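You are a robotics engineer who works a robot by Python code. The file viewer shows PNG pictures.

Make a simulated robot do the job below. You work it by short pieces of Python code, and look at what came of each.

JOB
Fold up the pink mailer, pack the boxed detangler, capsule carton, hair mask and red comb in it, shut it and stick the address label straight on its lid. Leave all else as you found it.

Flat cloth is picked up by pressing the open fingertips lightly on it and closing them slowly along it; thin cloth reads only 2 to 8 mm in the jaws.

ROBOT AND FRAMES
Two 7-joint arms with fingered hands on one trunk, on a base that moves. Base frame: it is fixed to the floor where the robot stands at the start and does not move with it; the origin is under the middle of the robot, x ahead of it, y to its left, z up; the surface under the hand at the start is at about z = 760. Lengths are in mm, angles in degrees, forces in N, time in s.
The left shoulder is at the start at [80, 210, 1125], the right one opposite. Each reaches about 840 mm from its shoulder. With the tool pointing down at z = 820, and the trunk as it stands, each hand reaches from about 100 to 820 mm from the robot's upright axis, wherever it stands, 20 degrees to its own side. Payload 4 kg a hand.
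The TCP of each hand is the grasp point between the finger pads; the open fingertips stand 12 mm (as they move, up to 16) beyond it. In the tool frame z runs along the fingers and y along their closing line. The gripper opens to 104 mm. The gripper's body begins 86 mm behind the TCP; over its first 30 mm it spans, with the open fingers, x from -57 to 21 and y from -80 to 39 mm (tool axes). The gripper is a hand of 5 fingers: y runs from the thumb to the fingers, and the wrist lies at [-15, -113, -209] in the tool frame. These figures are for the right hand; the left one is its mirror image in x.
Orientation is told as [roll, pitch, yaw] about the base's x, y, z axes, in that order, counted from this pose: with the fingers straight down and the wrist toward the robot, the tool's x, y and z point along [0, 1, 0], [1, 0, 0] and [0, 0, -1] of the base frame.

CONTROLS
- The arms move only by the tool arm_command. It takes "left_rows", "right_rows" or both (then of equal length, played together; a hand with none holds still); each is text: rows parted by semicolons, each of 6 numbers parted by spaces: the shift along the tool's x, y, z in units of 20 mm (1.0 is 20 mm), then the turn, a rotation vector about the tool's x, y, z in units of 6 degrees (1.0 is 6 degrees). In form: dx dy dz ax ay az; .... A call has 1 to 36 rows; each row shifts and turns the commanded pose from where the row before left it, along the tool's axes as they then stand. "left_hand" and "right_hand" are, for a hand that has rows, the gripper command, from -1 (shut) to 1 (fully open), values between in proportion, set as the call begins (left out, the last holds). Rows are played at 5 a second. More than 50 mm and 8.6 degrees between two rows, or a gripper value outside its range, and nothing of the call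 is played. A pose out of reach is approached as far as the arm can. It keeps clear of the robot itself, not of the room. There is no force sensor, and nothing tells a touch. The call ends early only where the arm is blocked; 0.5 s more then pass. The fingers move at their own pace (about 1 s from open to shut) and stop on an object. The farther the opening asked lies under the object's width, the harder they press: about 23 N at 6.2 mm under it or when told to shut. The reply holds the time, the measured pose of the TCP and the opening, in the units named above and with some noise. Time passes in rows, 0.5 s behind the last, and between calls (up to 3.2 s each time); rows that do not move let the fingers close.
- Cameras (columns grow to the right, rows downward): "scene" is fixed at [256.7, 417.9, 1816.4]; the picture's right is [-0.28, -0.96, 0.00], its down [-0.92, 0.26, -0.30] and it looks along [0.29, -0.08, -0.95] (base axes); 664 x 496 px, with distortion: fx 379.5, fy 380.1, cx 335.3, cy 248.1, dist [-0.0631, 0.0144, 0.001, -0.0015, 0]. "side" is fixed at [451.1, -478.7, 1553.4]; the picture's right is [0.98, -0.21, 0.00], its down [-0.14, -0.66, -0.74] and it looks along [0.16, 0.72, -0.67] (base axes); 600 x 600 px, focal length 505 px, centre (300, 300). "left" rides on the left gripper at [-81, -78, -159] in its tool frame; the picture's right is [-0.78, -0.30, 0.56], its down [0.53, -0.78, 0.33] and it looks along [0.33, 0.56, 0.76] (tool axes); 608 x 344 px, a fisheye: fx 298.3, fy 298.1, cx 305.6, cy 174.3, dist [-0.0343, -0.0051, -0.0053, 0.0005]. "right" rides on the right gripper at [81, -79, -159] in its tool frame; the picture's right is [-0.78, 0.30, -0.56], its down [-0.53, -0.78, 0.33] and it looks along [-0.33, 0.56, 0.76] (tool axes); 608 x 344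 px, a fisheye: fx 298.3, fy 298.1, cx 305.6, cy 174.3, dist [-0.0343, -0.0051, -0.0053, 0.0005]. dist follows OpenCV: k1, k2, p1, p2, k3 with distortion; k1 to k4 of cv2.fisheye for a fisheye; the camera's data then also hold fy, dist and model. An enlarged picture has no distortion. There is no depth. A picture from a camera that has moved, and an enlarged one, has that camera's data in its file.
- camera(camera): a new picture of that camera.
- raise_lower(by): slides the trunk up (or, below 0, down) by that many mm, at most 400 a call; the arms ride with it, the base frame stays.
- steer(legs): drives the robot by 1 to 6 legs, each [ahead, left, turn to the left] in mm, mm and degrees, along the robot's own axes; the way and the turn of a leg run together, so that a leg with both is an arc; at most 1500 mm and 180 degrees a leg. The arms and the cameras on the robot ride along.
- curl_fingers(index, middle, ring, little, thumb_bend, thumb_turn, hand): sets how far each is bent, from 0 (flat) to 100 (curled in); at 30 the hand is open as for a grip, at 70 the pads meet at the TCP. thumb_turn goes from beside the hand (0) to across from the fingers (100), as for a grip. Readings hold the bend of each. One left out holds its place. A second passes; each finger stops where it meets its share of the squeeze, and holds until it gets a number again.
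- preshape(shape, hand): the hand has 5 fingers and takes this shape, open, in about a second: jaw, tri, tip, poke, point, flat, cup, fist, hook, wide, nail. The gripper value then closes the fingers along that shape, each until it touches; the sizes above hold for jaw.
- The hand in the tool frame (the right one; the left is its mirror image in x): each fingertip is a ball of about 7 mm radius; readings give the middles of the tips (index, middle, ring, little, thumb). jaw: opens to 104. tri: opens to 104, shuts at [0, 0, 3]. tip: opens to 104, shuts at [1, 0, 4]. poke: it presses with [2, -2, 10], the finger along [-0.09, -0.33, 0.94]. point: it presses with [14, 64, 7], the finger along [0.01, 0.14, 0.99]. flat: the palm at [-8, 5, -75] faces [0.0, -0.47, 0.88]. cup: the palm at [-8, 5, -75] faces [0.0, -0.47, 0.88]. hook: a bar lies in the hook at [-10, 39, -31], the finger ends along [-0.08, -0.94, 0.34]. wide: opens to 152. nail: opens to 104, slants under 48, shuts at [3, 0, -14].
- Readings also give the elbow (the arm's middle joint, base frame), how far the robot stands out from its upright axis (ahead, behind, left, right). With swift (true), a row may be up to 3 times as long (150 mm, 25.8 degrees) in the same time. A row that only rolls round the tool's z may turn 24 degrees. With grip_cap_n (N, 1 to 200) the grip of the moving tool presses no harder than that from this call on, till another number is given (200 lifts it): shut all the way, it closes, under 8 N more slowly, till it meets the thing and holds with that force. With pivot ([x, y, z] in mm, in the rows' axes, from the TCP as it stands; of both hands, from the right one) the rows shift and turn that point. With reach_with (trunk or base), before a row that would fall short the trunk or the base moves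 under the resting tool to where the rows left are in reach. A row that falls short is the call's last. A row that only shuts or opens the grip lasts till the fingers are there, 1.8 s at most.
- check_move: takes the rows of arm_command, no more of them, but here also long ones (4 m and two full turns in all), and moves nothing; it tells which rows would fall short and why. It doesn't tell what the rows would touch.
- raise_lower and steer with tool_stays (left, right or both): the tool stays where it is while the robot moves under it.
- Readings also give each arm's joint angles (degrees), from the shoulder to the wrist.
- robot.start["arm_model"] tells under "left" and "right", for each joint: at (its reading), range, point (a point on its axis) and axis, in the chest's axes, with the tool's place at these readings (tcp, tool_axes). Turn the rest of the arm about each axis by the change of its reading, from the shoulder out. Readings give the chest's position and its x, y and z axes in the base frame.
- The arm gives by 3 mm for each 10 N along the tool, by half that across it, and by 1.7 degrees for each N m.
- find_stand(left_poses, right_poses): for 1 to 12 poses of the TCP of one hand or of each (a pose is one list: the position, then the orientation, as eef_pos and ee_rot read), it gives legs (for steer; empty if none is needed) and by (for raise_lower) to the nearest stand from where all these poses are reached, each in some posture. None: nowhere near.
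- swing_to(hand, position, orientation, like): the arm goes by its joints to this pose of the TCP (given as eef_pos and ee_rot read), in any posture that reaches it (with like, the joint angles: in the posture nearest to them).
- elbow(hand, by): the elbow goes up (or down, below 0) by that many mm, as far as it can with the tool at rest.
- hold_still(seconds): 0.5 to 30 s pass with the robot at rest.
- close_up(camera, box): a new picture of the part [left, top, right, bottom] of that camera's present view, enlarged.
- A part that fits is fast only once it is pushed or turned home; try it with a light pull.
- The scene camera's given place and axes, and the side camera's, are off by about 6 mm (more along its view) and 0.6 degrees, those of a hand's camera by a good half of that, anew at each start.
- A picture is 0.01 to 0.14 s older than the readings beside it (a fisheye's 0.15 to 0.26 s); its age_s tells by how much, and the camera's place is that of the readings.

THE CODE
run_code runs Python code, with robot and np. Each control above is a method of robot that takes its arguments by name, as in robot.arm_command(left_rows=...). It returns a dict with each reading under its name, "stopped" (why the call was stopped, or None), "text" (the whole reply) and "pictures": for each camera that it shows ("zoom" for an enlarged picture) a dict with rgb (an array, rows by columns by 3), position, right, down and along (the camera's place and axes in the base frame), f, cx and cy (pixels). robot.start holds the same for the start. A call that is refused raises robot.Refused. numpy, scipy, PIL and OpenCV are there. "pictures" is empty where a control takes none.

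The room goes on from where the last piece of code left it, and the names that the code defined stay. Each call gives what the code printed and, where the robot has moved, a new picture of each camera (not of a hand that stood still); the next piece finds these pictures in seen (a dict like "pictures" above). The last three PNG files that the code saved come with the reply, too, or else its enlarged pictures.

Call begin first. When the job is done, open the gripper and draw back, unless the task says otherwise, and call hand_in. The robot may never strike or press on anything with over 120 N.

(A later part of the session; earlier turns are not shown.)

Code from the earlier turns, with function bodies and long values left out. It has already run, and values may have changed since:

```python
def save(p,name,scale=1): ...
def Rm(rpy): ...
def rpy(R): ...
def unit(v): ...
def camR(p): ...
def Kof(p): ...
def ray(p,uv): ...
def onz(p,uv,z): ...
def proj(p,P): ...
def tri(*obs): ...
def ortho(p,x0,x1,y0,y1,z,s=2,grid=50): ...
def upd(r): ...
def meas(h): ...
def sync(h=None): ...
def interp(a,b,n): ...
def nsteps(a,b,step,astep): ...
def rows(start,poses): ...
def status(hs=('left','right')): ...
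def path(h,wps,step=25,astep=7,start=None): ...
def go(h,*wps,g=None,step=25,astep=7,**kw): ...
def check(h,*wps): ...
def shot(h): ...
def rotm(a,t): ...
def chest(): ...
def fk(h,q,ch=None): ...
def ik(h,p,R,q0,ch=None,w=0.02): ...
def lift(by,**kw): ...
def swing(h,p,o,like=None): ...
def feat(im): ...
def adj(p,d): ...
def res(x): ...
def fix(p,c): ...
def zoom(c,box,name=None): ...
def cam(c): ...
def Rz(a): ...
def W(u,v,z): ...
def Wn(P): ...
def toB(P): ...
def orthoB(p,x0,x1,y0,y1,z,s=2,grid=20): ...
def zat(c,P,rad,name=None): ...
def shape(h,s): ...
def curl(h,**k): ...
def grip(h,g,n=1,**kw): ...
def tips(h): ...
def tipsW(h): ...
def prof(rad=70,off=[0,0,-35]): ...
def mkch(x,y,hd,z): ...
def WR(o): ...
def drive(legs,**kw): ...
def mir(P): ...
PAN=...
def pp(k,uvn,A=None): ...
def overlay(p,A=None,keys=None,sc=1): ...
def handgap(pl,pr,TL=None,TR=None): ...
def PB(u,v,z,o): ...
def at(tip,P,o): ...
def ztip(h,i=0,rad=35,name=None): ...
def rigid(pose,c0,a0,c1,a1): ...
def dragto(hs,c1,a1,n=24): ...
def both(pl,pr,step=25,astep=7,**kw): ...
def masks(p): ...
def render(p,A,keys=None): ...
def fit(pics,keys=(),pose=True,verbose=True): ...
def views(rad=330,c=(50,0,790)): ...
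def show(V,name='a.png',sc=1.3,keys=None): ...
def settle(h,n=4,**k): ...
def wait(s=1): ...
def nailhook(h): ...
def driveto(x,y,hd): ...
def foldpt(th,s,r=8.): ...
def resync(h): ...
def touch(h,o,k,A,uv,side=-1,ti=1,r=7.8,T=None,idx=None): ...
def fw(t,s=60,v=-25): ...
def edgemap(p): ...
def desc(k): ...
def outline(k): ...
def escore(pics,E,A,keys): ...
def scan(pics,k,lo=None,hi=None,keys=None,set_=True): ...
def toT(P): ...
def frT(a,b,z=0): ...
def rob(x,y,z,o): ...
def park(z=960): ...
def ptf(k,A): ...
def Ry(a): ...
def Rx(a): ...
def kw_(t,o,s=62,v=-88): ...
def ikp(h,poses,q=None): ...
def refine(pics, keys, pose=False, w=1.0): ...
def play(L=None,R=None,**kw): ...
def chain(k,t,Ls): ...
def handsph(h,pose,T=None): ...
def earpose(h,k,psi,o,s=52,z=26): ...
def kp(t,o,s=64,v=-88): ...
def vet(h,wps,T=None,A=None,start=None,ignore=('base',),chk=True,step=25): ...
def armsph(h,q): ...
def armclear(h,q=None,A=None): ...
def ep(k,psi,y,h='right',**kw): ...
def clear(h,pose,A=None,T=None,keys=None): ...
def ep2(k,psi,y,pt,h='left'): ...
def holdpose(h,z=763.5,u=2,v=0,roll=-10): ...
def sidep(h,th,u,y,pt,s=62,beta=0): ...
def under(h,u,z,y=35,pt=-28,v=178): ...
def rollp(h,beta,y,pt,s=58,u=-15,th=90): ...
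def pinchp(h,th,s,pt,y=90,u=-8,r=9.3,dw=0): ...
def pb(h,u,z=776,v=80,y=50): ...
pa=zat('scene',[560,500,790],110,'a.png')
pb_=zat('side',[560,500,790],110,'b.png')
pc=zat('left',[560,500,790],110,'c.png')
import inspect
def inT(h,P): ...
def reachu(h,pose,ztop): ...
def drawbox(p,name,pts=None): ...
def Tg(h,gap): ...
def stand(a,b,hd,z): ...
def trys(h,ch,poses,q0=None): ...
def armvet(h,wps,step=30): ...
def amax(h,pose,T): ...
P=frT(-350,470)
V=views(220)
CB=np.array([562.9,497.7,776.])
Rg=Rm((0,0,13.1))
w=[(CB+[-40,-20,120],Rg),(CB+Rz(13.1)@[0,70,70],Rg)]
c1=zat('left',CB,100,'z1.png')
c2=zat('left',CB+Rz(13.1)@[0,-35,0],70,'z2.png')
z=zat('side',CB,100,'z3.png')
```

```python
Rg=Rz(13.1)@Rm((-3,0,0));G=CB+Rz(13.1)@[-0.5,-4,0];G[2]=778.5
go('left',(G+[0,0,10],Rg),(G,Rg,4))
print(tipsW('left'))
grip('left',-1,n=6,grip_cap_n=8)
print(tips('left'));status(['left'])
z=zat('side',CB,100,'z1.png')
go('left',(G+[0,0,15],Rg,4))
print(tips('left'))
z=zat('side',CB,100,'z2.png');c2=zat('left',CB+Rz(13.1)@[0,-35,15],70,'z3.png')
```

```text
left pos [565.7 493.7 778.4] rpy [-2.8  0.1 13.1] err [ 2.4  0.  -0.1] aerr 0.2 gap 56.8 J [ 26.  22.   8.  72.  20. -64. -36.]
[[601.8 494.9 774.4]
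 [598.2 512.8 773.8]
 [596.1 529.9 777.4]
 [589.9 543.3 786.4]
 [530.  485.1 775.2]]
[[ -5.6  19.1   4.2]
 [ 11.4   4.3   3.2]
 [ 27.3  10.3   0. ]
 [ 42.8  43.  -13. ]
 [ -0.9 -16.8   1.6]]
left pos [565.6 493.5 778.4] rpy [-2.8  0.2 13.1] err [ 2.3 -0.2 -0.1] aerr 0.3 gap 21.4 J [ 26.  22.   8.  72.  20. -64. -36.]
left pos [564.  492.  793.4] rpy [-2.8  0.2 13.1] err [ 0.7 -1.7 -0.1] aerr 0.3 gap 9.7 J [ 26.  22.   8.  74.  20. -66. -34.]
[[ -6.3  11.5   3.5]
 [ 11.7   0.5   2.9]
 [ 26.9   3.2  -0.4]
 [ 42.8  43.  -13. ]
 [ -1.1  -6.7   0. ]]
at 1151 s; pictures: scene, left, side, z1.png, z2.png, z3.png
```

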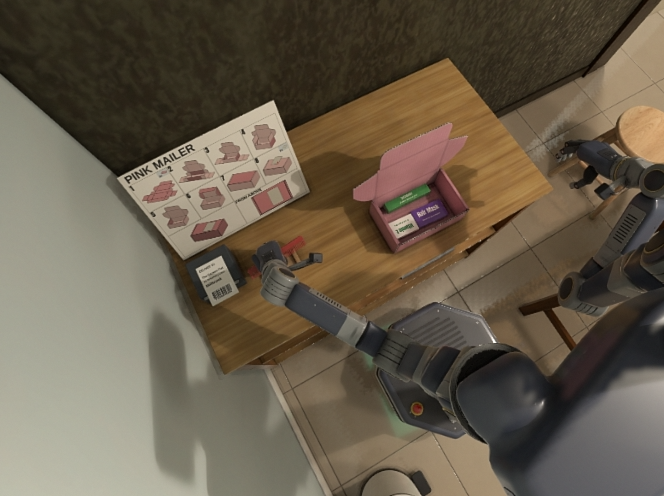

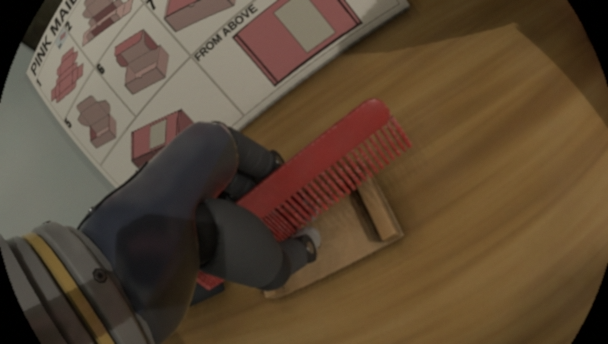

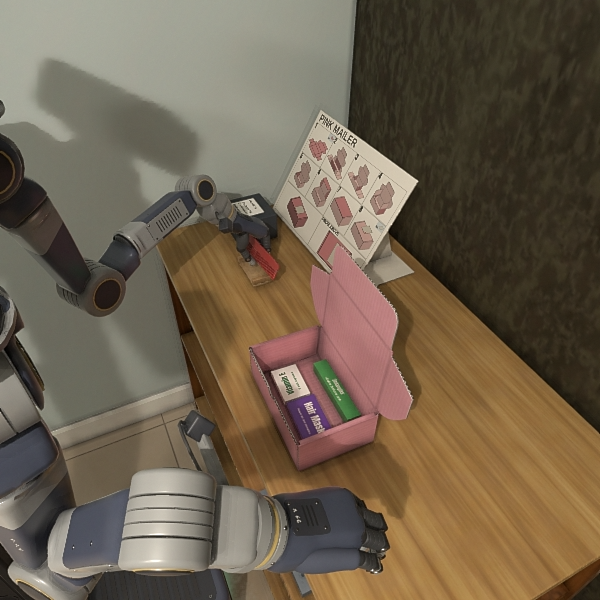

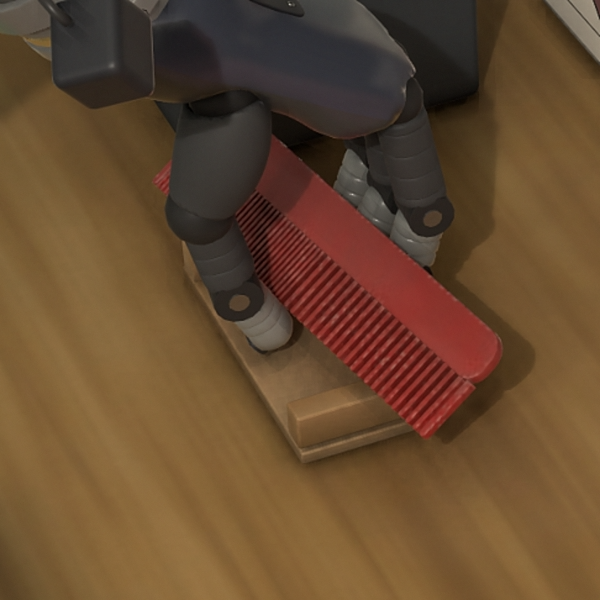

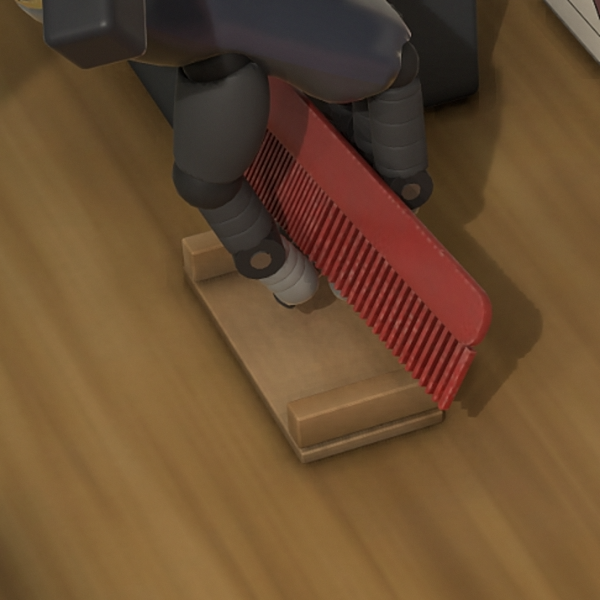

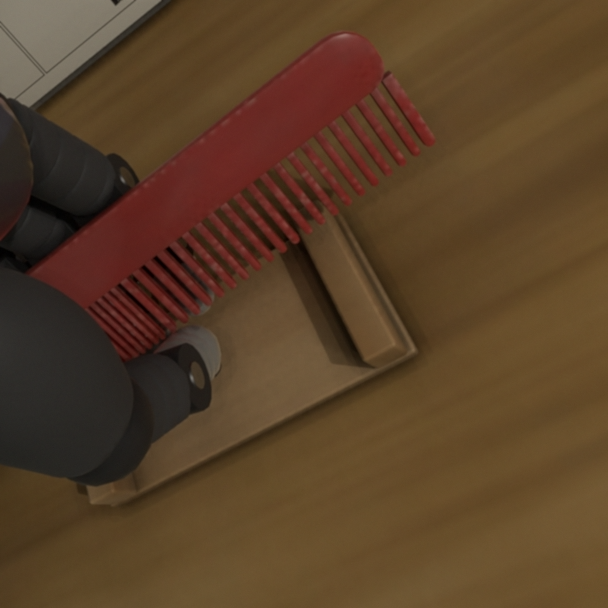

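```python
grip('left',-1,n=5)
print(tips('left'))
go('left',(G+[-5,-5,30],Rg,4))
print(tips('left'))
z=zat('side',CB+[0,0,35],110,'z1.png');c2=zoom('left',[170,70,440,330],'z2.png');s2=zat('scene',CB+[0,0,35],110,'z3.png')
```

```text
[[ -6.1   5.7   3.3]
 [ 10.4   2.    3.3]
 [ 26.9  -0.3   0.8]
 [ 42.8   1.3 -12.4]
 [  0.6  -4.4   2.4]]
left pos [558.8 488.9 808.5] rpy [-2.8  0.1 13.1] err [0.5 0.2 0. ] aerr 0.2 gap 0.1 J [ 26.  22.   8.  78.  19. -69. -33.]
[[ -6.5   4.    4.9]
 [ 11.4   0.5   4.4]
 [ 26.9  -0.3   0.8]
 [ 42.8   1.3 -12.4]
 [  0.4  -3.2   2.6]]
at 1154 s; pictures: scene, left, side, z1.png, z2.png, z3.png
```

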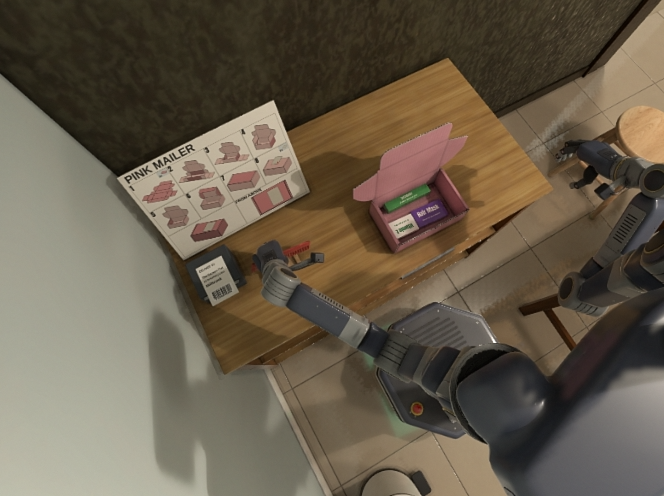

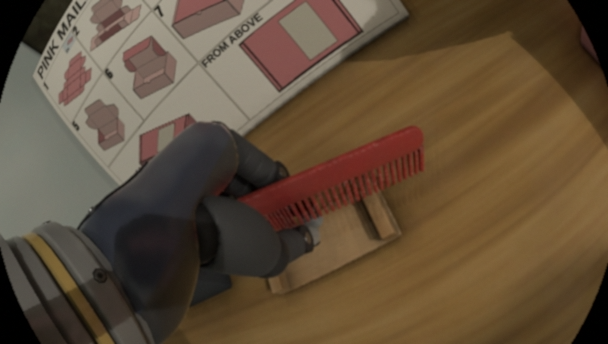

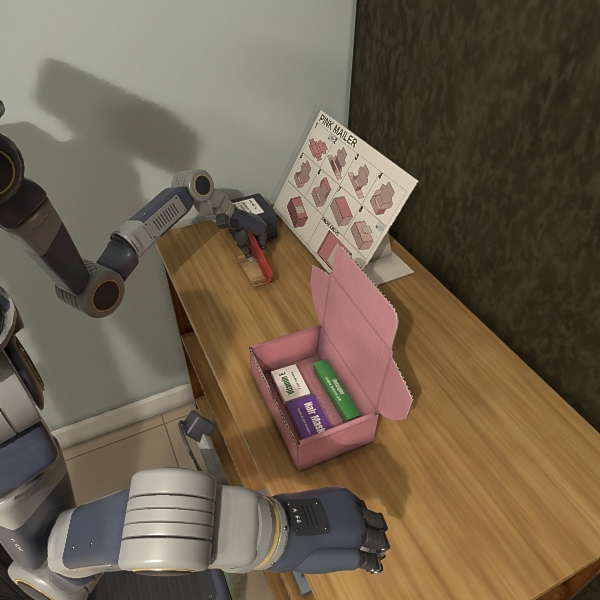

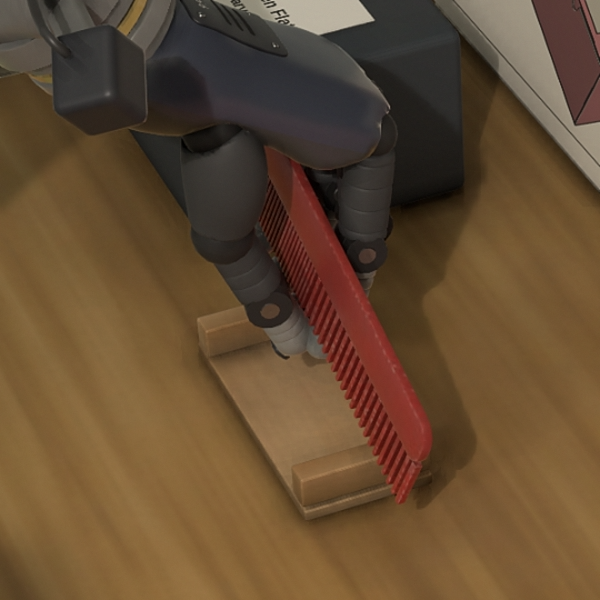

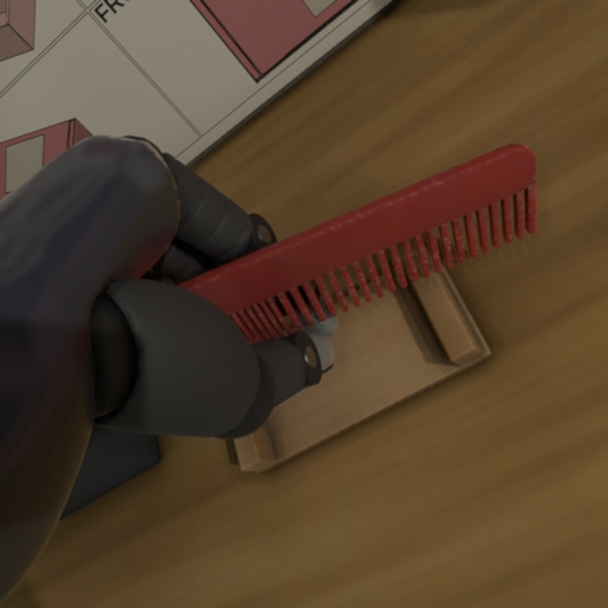

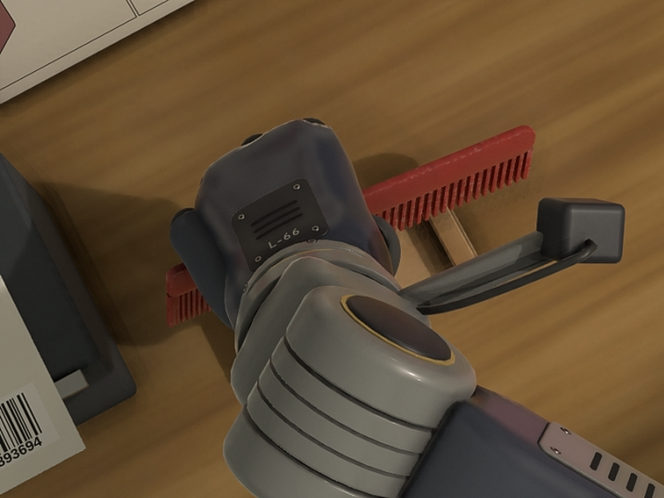

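```python
A1,e=tri((z,(400,501)),(c2,(532,233)),(s2,(525,179)));print(A1,e,inT('left',A1))
A2,e=tri((z,(419,460)),(c2,(531,184)),(s2,(530,153)));print(A2,e,inT('left',A2))
# left end on the scene ray at 175 mm
for uv,A in(((171,325),A1),((168,297),A2)):
    d=ray(s2,uv)[0];o=np.array(s2['position'])
    for zz in(805,815,825,835):
        X=onz(s2,uv,zz);print(zz,round(np.linalg.norm(X-A),1),inT('left',X).round(1))
```

```text
[581.6 409.9 784.6] [1.8, 1.4, 0.4] [-80.8   4.3  27.8]
[587.3 404.6 806.2] [2.7, 1.1, 1.8] [-88.3   8.6   6.6]
805 168.6 [85.  13.9 -0.7]
815 169.1 [ 83.7  10.7 -10.6]
825 170.2 [ 82.4   7.4 -20.6]
835 172.1 [ 81.1   4.2 -30.5]
805 170.2 [80.8 25.9 -0.5]
815 169.3 [ 79.5  22.6 -10.4]
825 169.1 [ 78.2  19.2 -20.4]
835 169.5 [ 76.9  15.8 -30.3]
at 1154 s; pictures: none, as the robot has not moved
```

```python
Rg=Rz(13.1)@Rm((-3,0,0));G=CB+Rz(13.1)@[-2,-4,0]
go('left',((G[0],G[1],800),Rg,4),((G[0],G[1],787),Rg,3))
z=zat('side',CB+[0,0,20],110,'z1.png')
grip('left',-0.82,n=5)
print(tips('left'))
z=zat('side',CB+[0,0,20],110,'z2.png');c2=zoom('left',[170,70,440,330],'z3.png')
```

```text
left pos [563.1 493.5 788.3] rpy [-2.8  0.2 13.1] err [1.2 0.1 1.3] aerr 0.3 gap 0.1 J [ 26.  22.   8.  73.  20. -66. -35.]
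[[ -5.9  12.2   4.7]
 [ 10.7  12.    3.2]
 [ 27.9  12.1  -0.4]
 [ 42.2  13.9 -12.2]
 [ -0.1 -13.    4.3]]
at 1158 s; pictures: scene, left, side, z1.png, z2.png, z3.png
```

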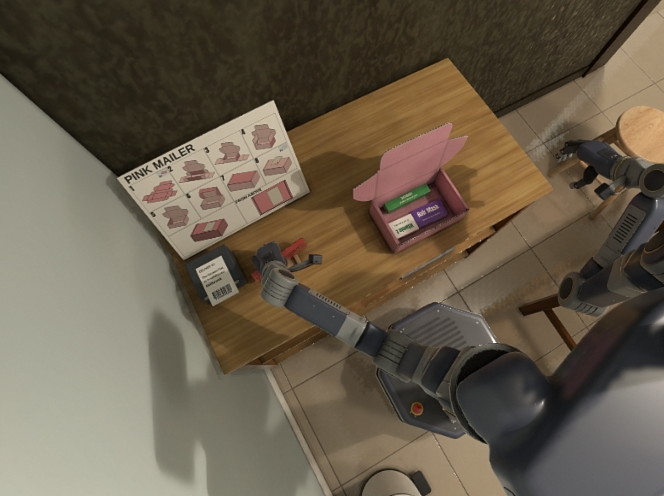

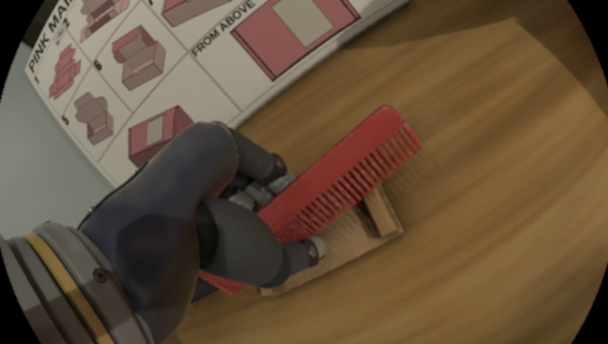

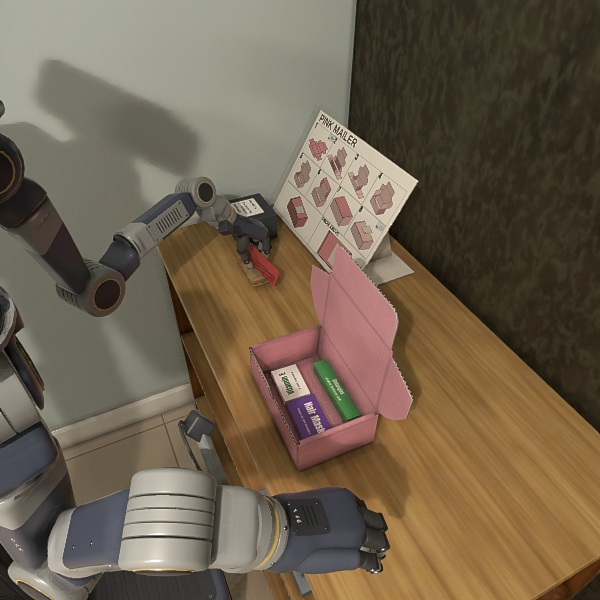

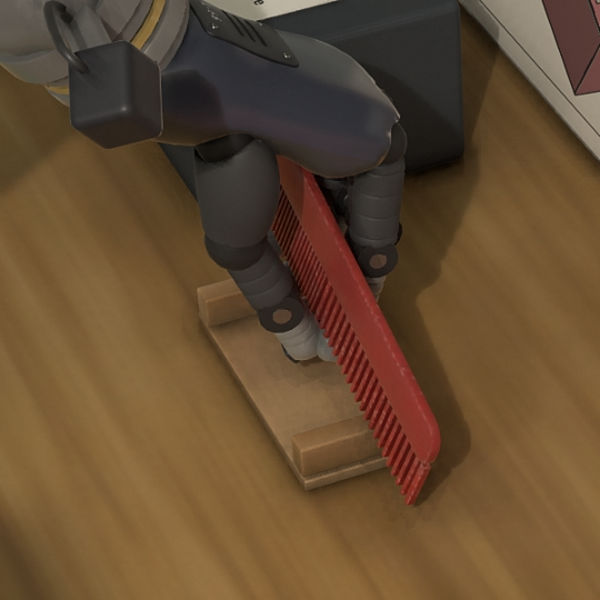

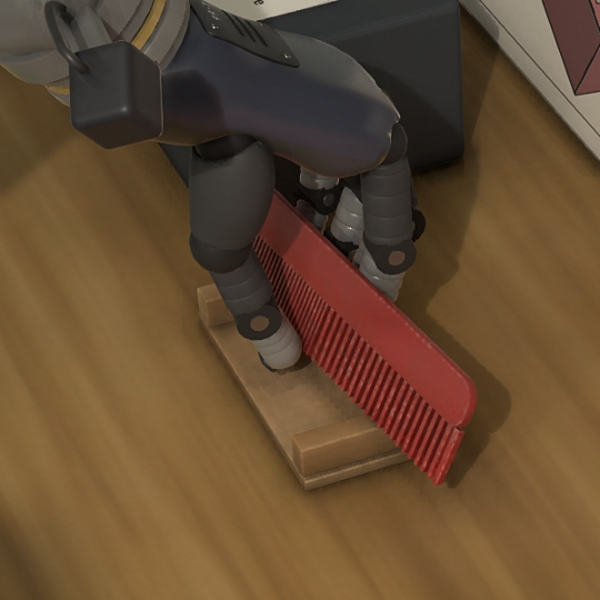

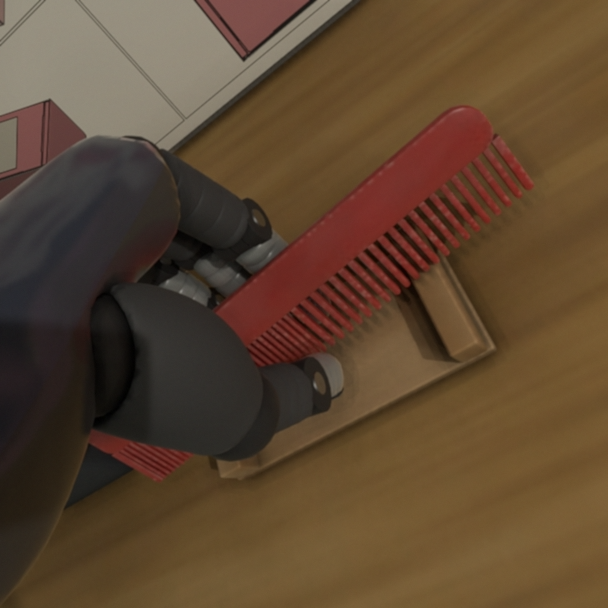

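```python
for o in [((z,(440,483)),(c2,(531,186))),((z,(459,427)),(c2,(497,136)))]:
    A,e=tri(*o);print(A,e,inT('left',A))
X=onz(c2,(159,479),775);print(X,inT('left',X))
go('left',((G[0],G[1],794),Rg,2))
z=zat('side',CB+[0,0,20],110,'z1.png');c2=zoom('left',[170,70,440,330],'z2.png')
```

```text
[595.9 409.3 777. ] [1.5, 1.5] [-88.6  12.9  15.7]
[604.2 412.6 798.7] [1.2, 1.2] [-88.3  21.7  -6.1]
[529.8 573.3 775. ] [ 86.  -14.2   9.3]
left pos [562.6 493.3 793.1] rpy [-2.8  0.2 13.1] err [ 0.7 -0.1 -0.9] aerr 0.3 gap 7.8 J [ 26.  22.   8.  75.  20. -67. -35.]
at 1159 s; pictures: scene, left, side, z1.png, z2.png
```

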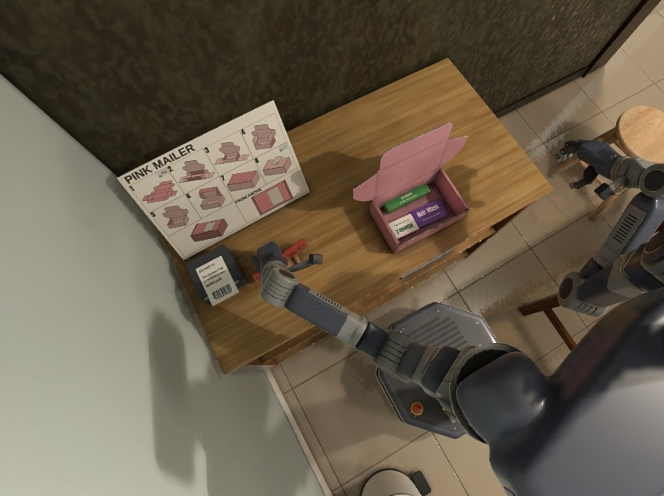

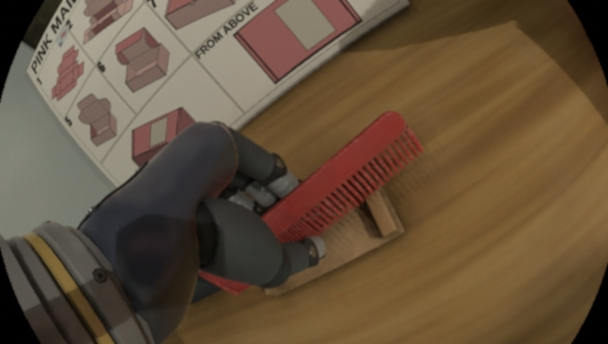

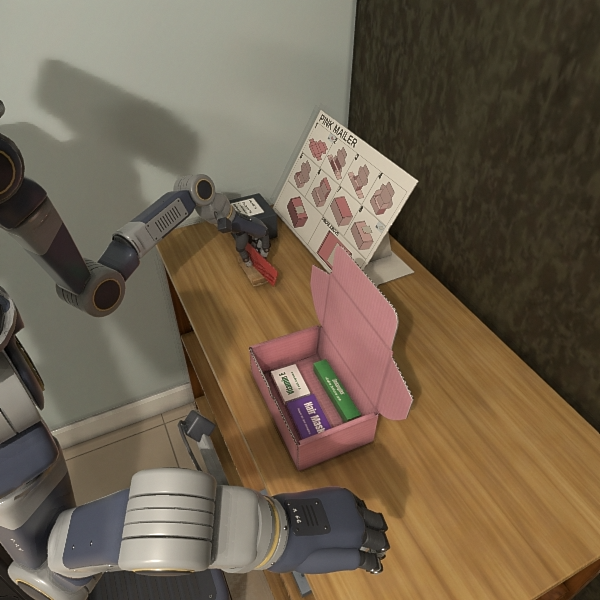

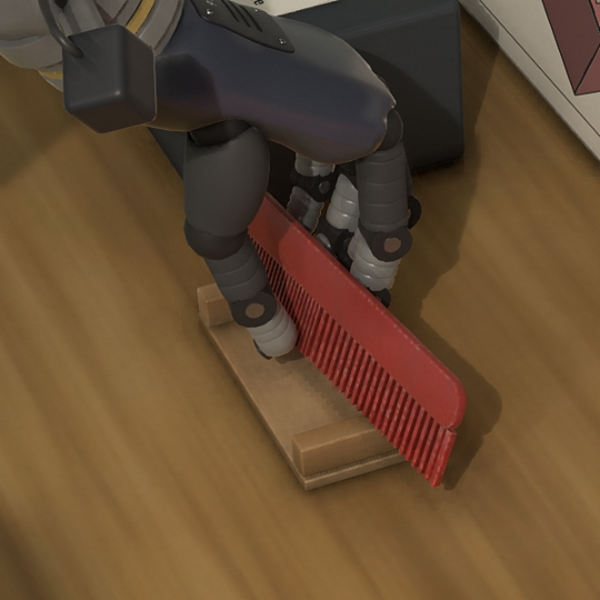

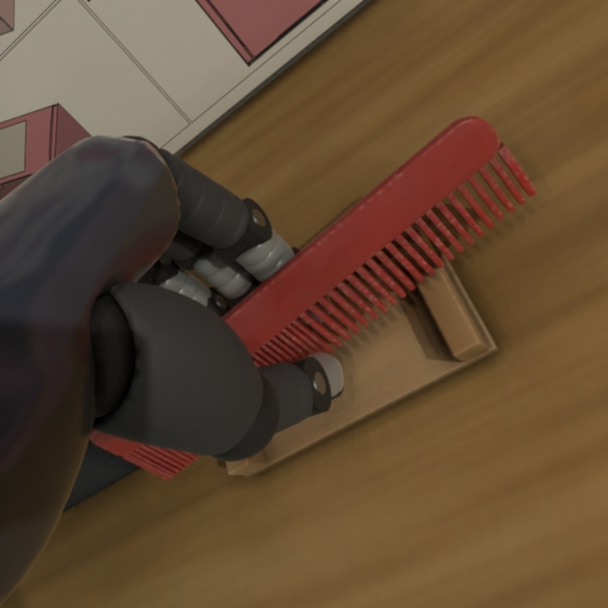

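```python
Rg=Rz(19)@Rm((-2,0,0))
go('left',((G[0]+1,G[1]-3,805),Rg,2))
grip('left',-1,n=5,grip_cap_n=8)
print(tips('left'))
go('left',((G[0]+1,G[1]-3,820),Rg,4))
grip('left',-1,n=5)
print(tips('left'))
z=zat('side',CB+[0,0,20],110,'z1.png');c2=zoom('left',[170,70,440,330],'z2.png');s2=zat('scene',CB+[0,0,35],110,'z3.png')
```

```text
left pos [562.9 490.6 805.2] rpy [-2.  -0.3 18.8] err [0.  0.2 0.2] aerr 0.4 gap 7.8 J [ 24.  21.   8.  79.  15. -66. -26.]
[[ -5.8   6.9   3.2]
 [ 11.2   6.1   3. ]
 [ 28.6   3.3  -0.4]
 [ 42.4   3.9 -11.8]
 [ -0.3  -8.5   3.1]]
left pos [565.1 490.4 821.2] rpy [-2.  -0.3 18.7] err [2.2 0.  1.2] aerr 0.4 gap 0.1 J [ 24.  22.   7.  81.  14. -69. -25.]
[[ -5.8   6.9   3.2]
 [ 11.2   6.1   3. ]
 [ 26.4   3.1   0. ]
 [ 42.4   3.9 -11.8]
 [ -0.3  -8.4   2.6]]
at 1165 s; pictures: scene, left, side, z1.png, z2.png, z3.png
```

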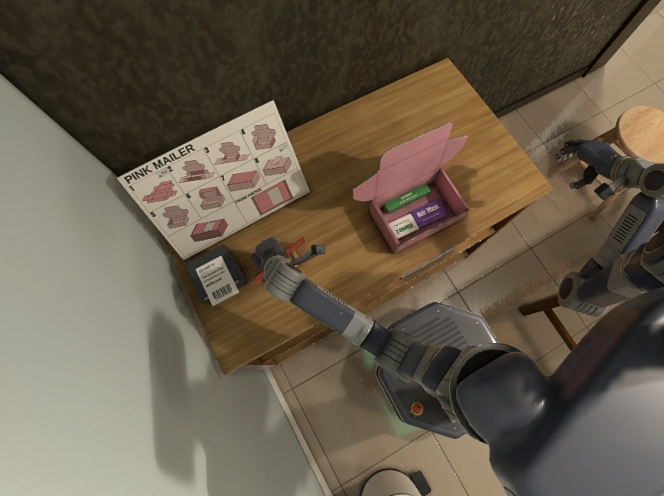

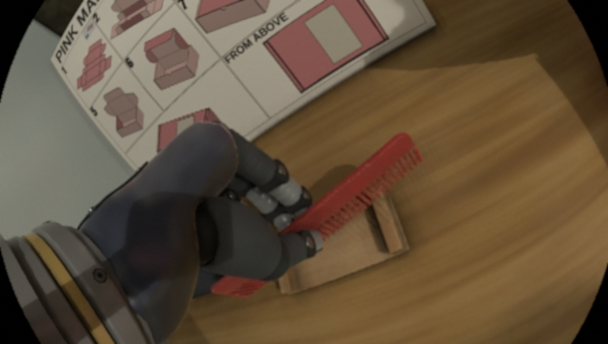

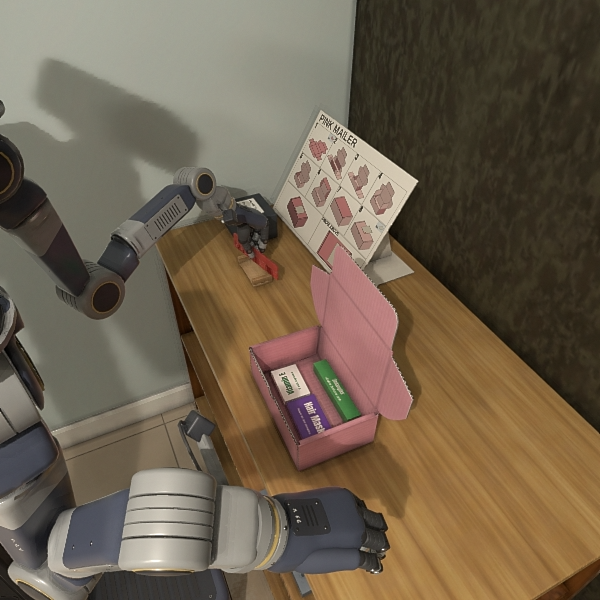

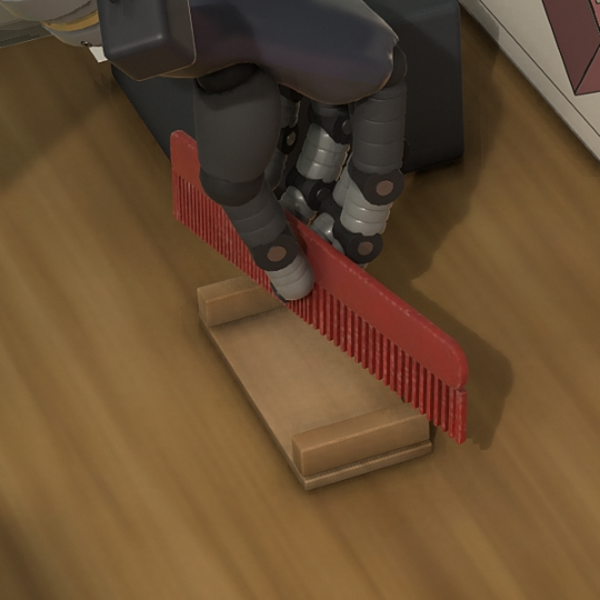

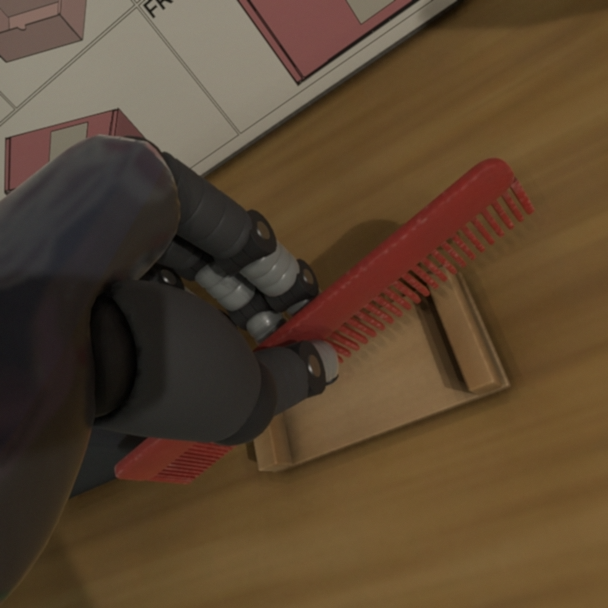

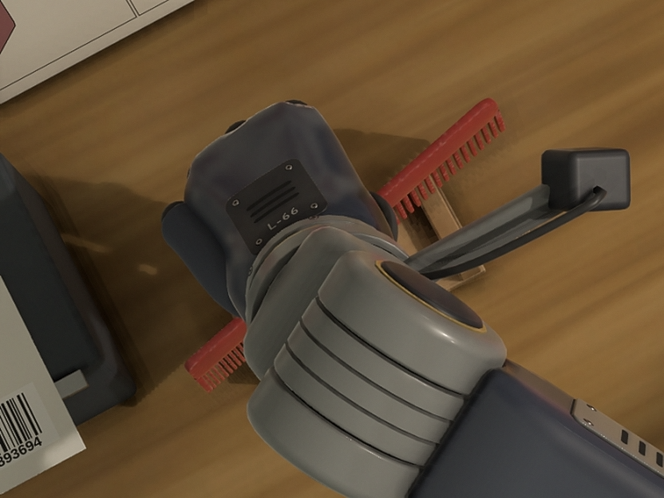

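```python
E=[]
for o in [((z,(461,440)),(c2,(531,211)),(s2,(503,130))),((z,(175,216)),(c2,(186,483)),(s2,(207,389)))]:
    A,e=tri(*o);E.append(inT('left',A));print(A,e,E[-1])
d=E[1]-E[0];yaw_in=-np.degrees(np.arctan2(d[1],d[0]));print(yaw_in,(E[0]+E[1])/2,np.degrees(np.arctan2(d[2],d[0])))
oc=(-2,0,-yaw_in)
w=[((560,480,870),Rg,15),PB(-30,200,895,oc),PB(-18,0,893,oc)]
vet('left',w);armvet('left',w)
go('left',*w,step=20)
p=zoom('left',[170,60,500,340],'z1.png');z=zat('side',W(0,0,820),150,'z2.png')
```

```text
[604.4 413.1 792.3] [1.5, 1.2, 0.7] [-85.   12.6  31.4]
[523.5 567.6 792. ] [0.7, 1.5, 0.9] [ 87.2 -14.5  25.6]
8.940673224914033 [ 1.1 -0.9 28.5] -1.9383566909316643
left 22 rows {'table': (61.9, 0, None), 'comb': (32.0, 0, 69)} hands 160
every row is in reach
arm {} ikerr 0.0 lowest over table 971 q [-18.  20. -21.  99.  -9. -84.  30.]
left pos [584.7  71.9 893.2] rpy [-1.8 -0.1  2.8] err [ 0.2 -0.4  0.2] aerr 0.5 gap 0.1 J [-19.  20. -21.  98. -10. -84.  30.]
at 1171 s; pictures: scene, left, side, z1.png, z2.png
```

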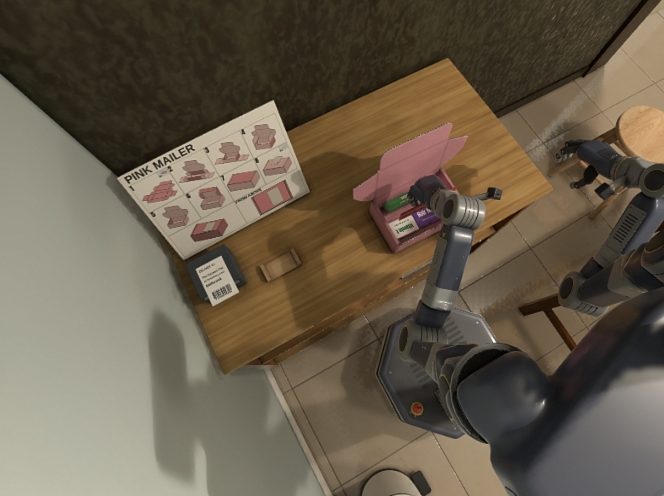

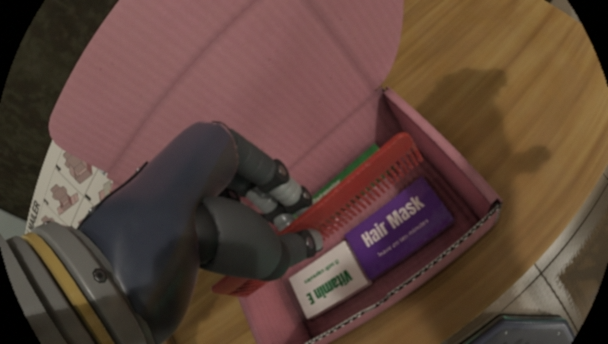

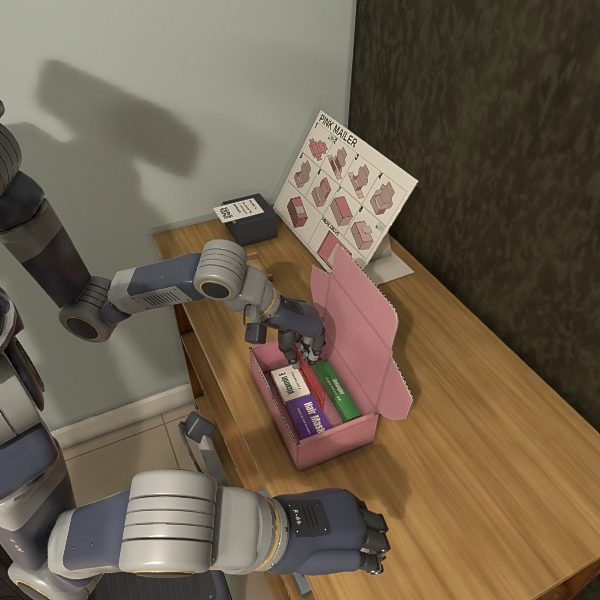

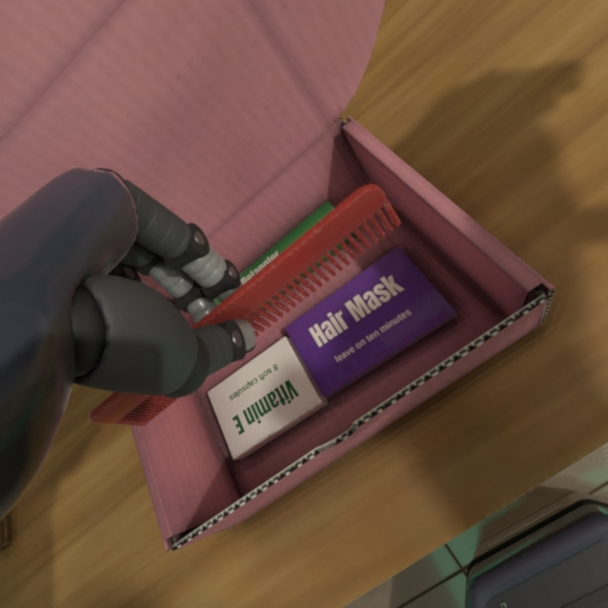

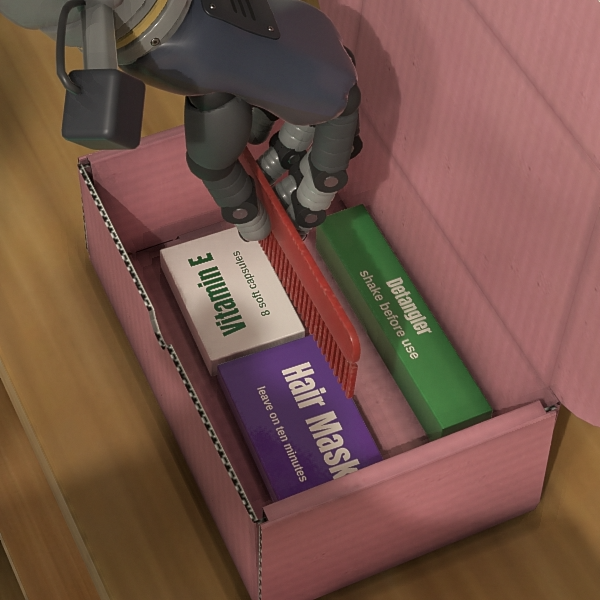

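```python
w=[PB(-27,0,830,oc)+(15,),PB(-27,0,806.5,oc)+(4,)]
vet('left',w,chk=False)
print(clear('left',PB(-12,0,795,(-2,0,-3)),T=Tg('left',45)))
go('left',*w)
grip('left',-0.72,n=3)
go('left',PB(-19,0,799,(-2,0,-4))+(3,))
z=zat('side',W(0,0,800),130,'z1.png')
grip('left',-0.5,n=2)
go('left',PB(-14,0,794,(-2,0,-2))+(3,))
grip('left',-0.1,n=3)
z=zat('side',W(0,0,800),130,'z2.png')
go('left',PB(-12,0,820,(-2,0,-2))+(6,),PB(-12,10,880,(0,0,0)))
p=zoom('left',[170,60,500,340],'z3.png')
```

```text
left 11 rows {'table': (35.9, 10, None)} hands 163
{'table': 24.0, 'F': (9.1, 64)}
left pos [576.3  71.2 807.6] rpy [-1.8  0.   2.8] err [0.6 0.7 1.1] aerr 0.5 gap 0.1 J [-18.  12. -22.  90. -14. -69.  33.]
left pos [584.8  72.8 799.8] rpy [-1.9 -0.2  7.1] err [1.3 0.7 0.8] aerr 0.3 gap 14.1 J [-20.  13. -21.  87. -16. -69.  39.]
left pos [590.6  73.  794.5] rpy [-1.8  0.1  9.3] err [ 2.2 -0.   0.5] aerr 0.2 gap 26.4 J [-20.  14. -21.  85. -17. -69.  42.]
left pos [590.4  81.7 877.3] rpy [ 0.2  0.  11.3] err [ 2.  -1.5 -2.7] aerr 0.2 gap 45.4 J [-21.  21. -21.  95. -17. -86.  39.]
at 1182 s; pictures: scene, left, side, z1.png, z2.png, z3.png
```

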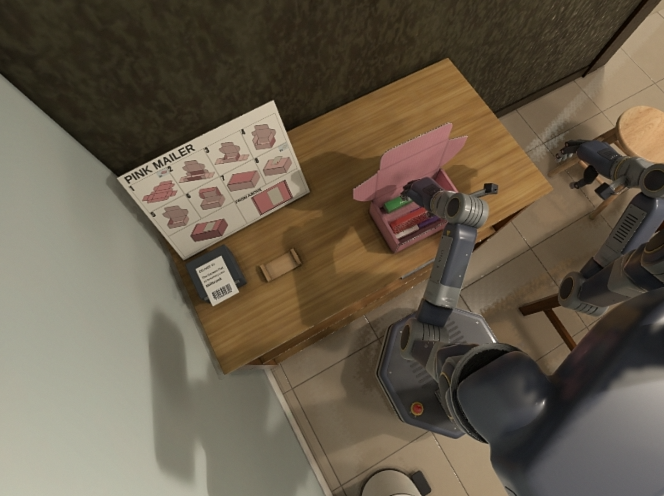

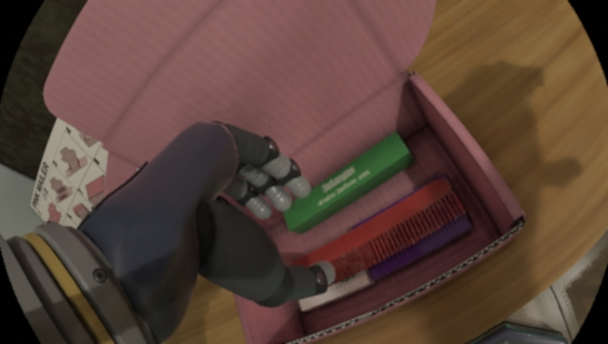

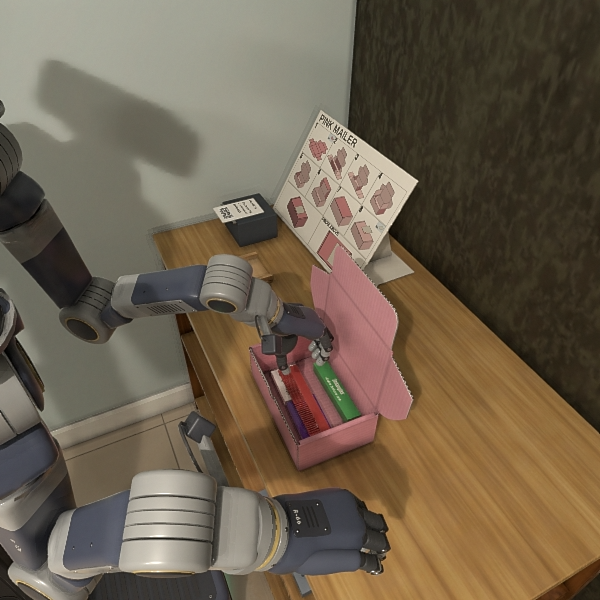

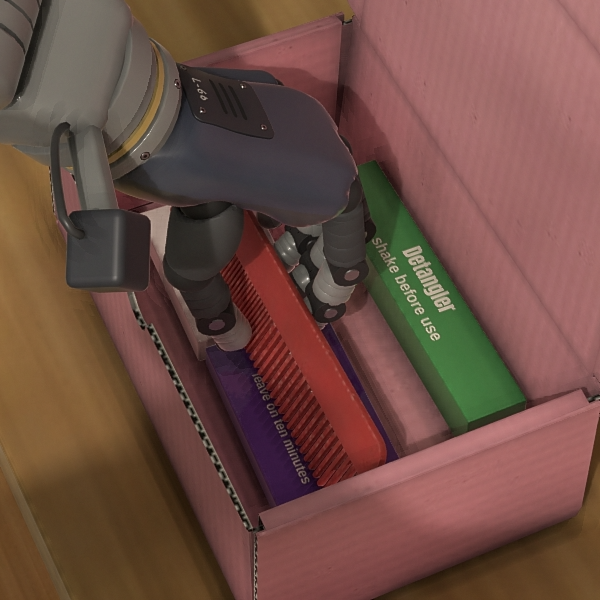

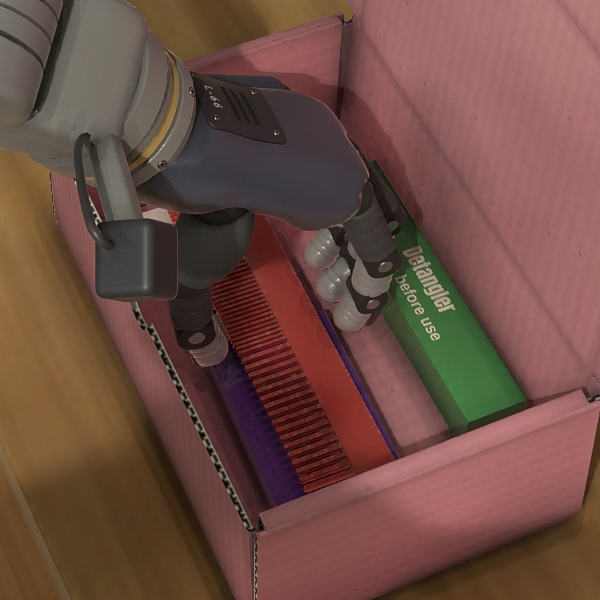

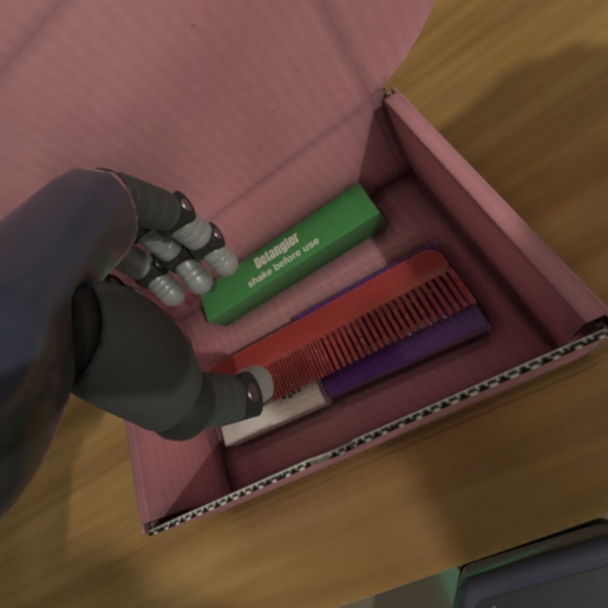

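```python
go('left',PB(-30,120,915,(0,-10,-5)),PB(-50,270,930,(0,-30,-20)))
go('right',PB(-50,-300,950,(0,-30,20)))
shape('left','point');shape('right','point')
robot.arm_command(left_rows='0 0 0 0 0 0',right_rows='0 0 0 0 0 0',grip_cap_n=200)
P=W(-530,0,0);print(toT(P))
driveto(P[0],P[1],11.3)
V=views(240,(30,0,850));refine(V,['lid','K','T','WL','WR'],True);show(V,'z1.png')
for k in('K','lid','WL','T'):print(k,PAN[k])
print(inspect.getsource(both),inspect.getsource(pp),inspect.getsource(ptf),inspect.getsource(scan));status()
```

```text
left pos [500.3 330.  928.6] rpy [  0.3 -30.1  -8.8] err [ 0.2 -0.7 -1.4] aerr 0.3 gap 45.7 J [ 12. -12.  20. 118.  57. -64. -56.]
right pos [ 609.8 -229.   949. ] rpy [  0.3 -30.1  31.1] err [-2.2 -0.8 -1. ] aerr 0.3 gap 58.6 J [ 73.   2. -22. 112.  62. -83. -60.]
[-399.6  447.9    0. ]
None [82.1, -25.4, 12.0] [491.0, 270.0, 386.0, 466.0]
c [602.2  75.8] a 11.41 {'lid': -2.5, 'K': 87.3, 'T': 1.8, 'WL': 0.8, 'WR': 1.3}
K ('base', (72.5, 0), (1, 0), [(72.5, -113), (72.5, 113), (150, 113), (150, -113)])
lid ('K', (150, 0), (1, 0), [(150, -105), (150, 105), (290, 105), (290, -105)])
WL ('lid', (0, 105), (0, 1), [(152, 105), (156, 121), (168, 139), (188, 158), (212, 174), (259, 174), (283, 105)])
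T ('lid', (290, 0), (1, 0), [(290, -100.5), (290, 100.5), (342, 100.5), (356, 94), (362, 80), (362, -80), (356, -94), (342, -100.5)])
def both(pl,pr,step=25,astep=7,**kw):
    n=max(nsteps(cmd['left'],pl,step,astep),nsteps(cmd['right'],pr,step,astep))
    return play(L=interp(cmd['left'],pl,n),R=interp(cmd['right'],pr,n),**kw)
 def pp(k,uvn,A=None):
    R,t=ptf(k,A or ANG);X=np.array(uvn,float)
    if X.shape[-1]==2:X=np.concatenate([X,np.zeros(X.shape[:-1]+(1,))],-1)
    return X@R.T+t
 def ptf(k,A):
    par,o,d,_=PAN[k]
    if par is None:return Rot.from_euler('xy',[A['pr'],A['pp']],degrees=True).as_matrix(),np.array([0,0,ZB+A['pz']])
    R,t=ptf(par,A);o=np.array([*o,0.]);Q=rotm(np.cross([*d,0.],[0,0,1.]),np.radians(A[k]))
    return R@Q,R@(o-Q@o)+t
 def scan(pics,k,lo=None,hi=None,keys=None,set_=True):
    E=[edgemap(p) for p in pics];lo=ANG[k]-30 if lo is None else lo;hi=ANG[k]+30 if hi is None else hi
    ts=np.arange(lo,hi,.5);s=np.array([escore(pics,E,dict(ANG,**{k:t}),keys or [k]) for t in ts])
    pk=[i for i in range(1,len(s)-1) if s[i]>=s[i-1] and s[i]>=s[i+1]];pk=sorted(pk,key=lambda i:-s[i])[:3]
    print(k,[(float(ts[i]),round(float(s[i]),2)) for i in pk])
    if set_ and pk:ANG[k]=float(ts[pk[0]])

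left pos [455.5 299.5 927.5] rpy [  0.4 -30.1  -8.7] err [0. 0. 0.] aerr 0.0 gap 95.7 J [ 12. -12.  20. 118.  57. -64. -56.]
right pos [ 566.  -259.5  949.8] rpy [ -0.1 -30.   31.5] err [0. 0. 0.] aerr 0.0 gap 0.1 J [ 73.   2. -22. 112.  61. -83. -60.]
at 1192 s; pictures: scene, right, left, side, z1.png
```

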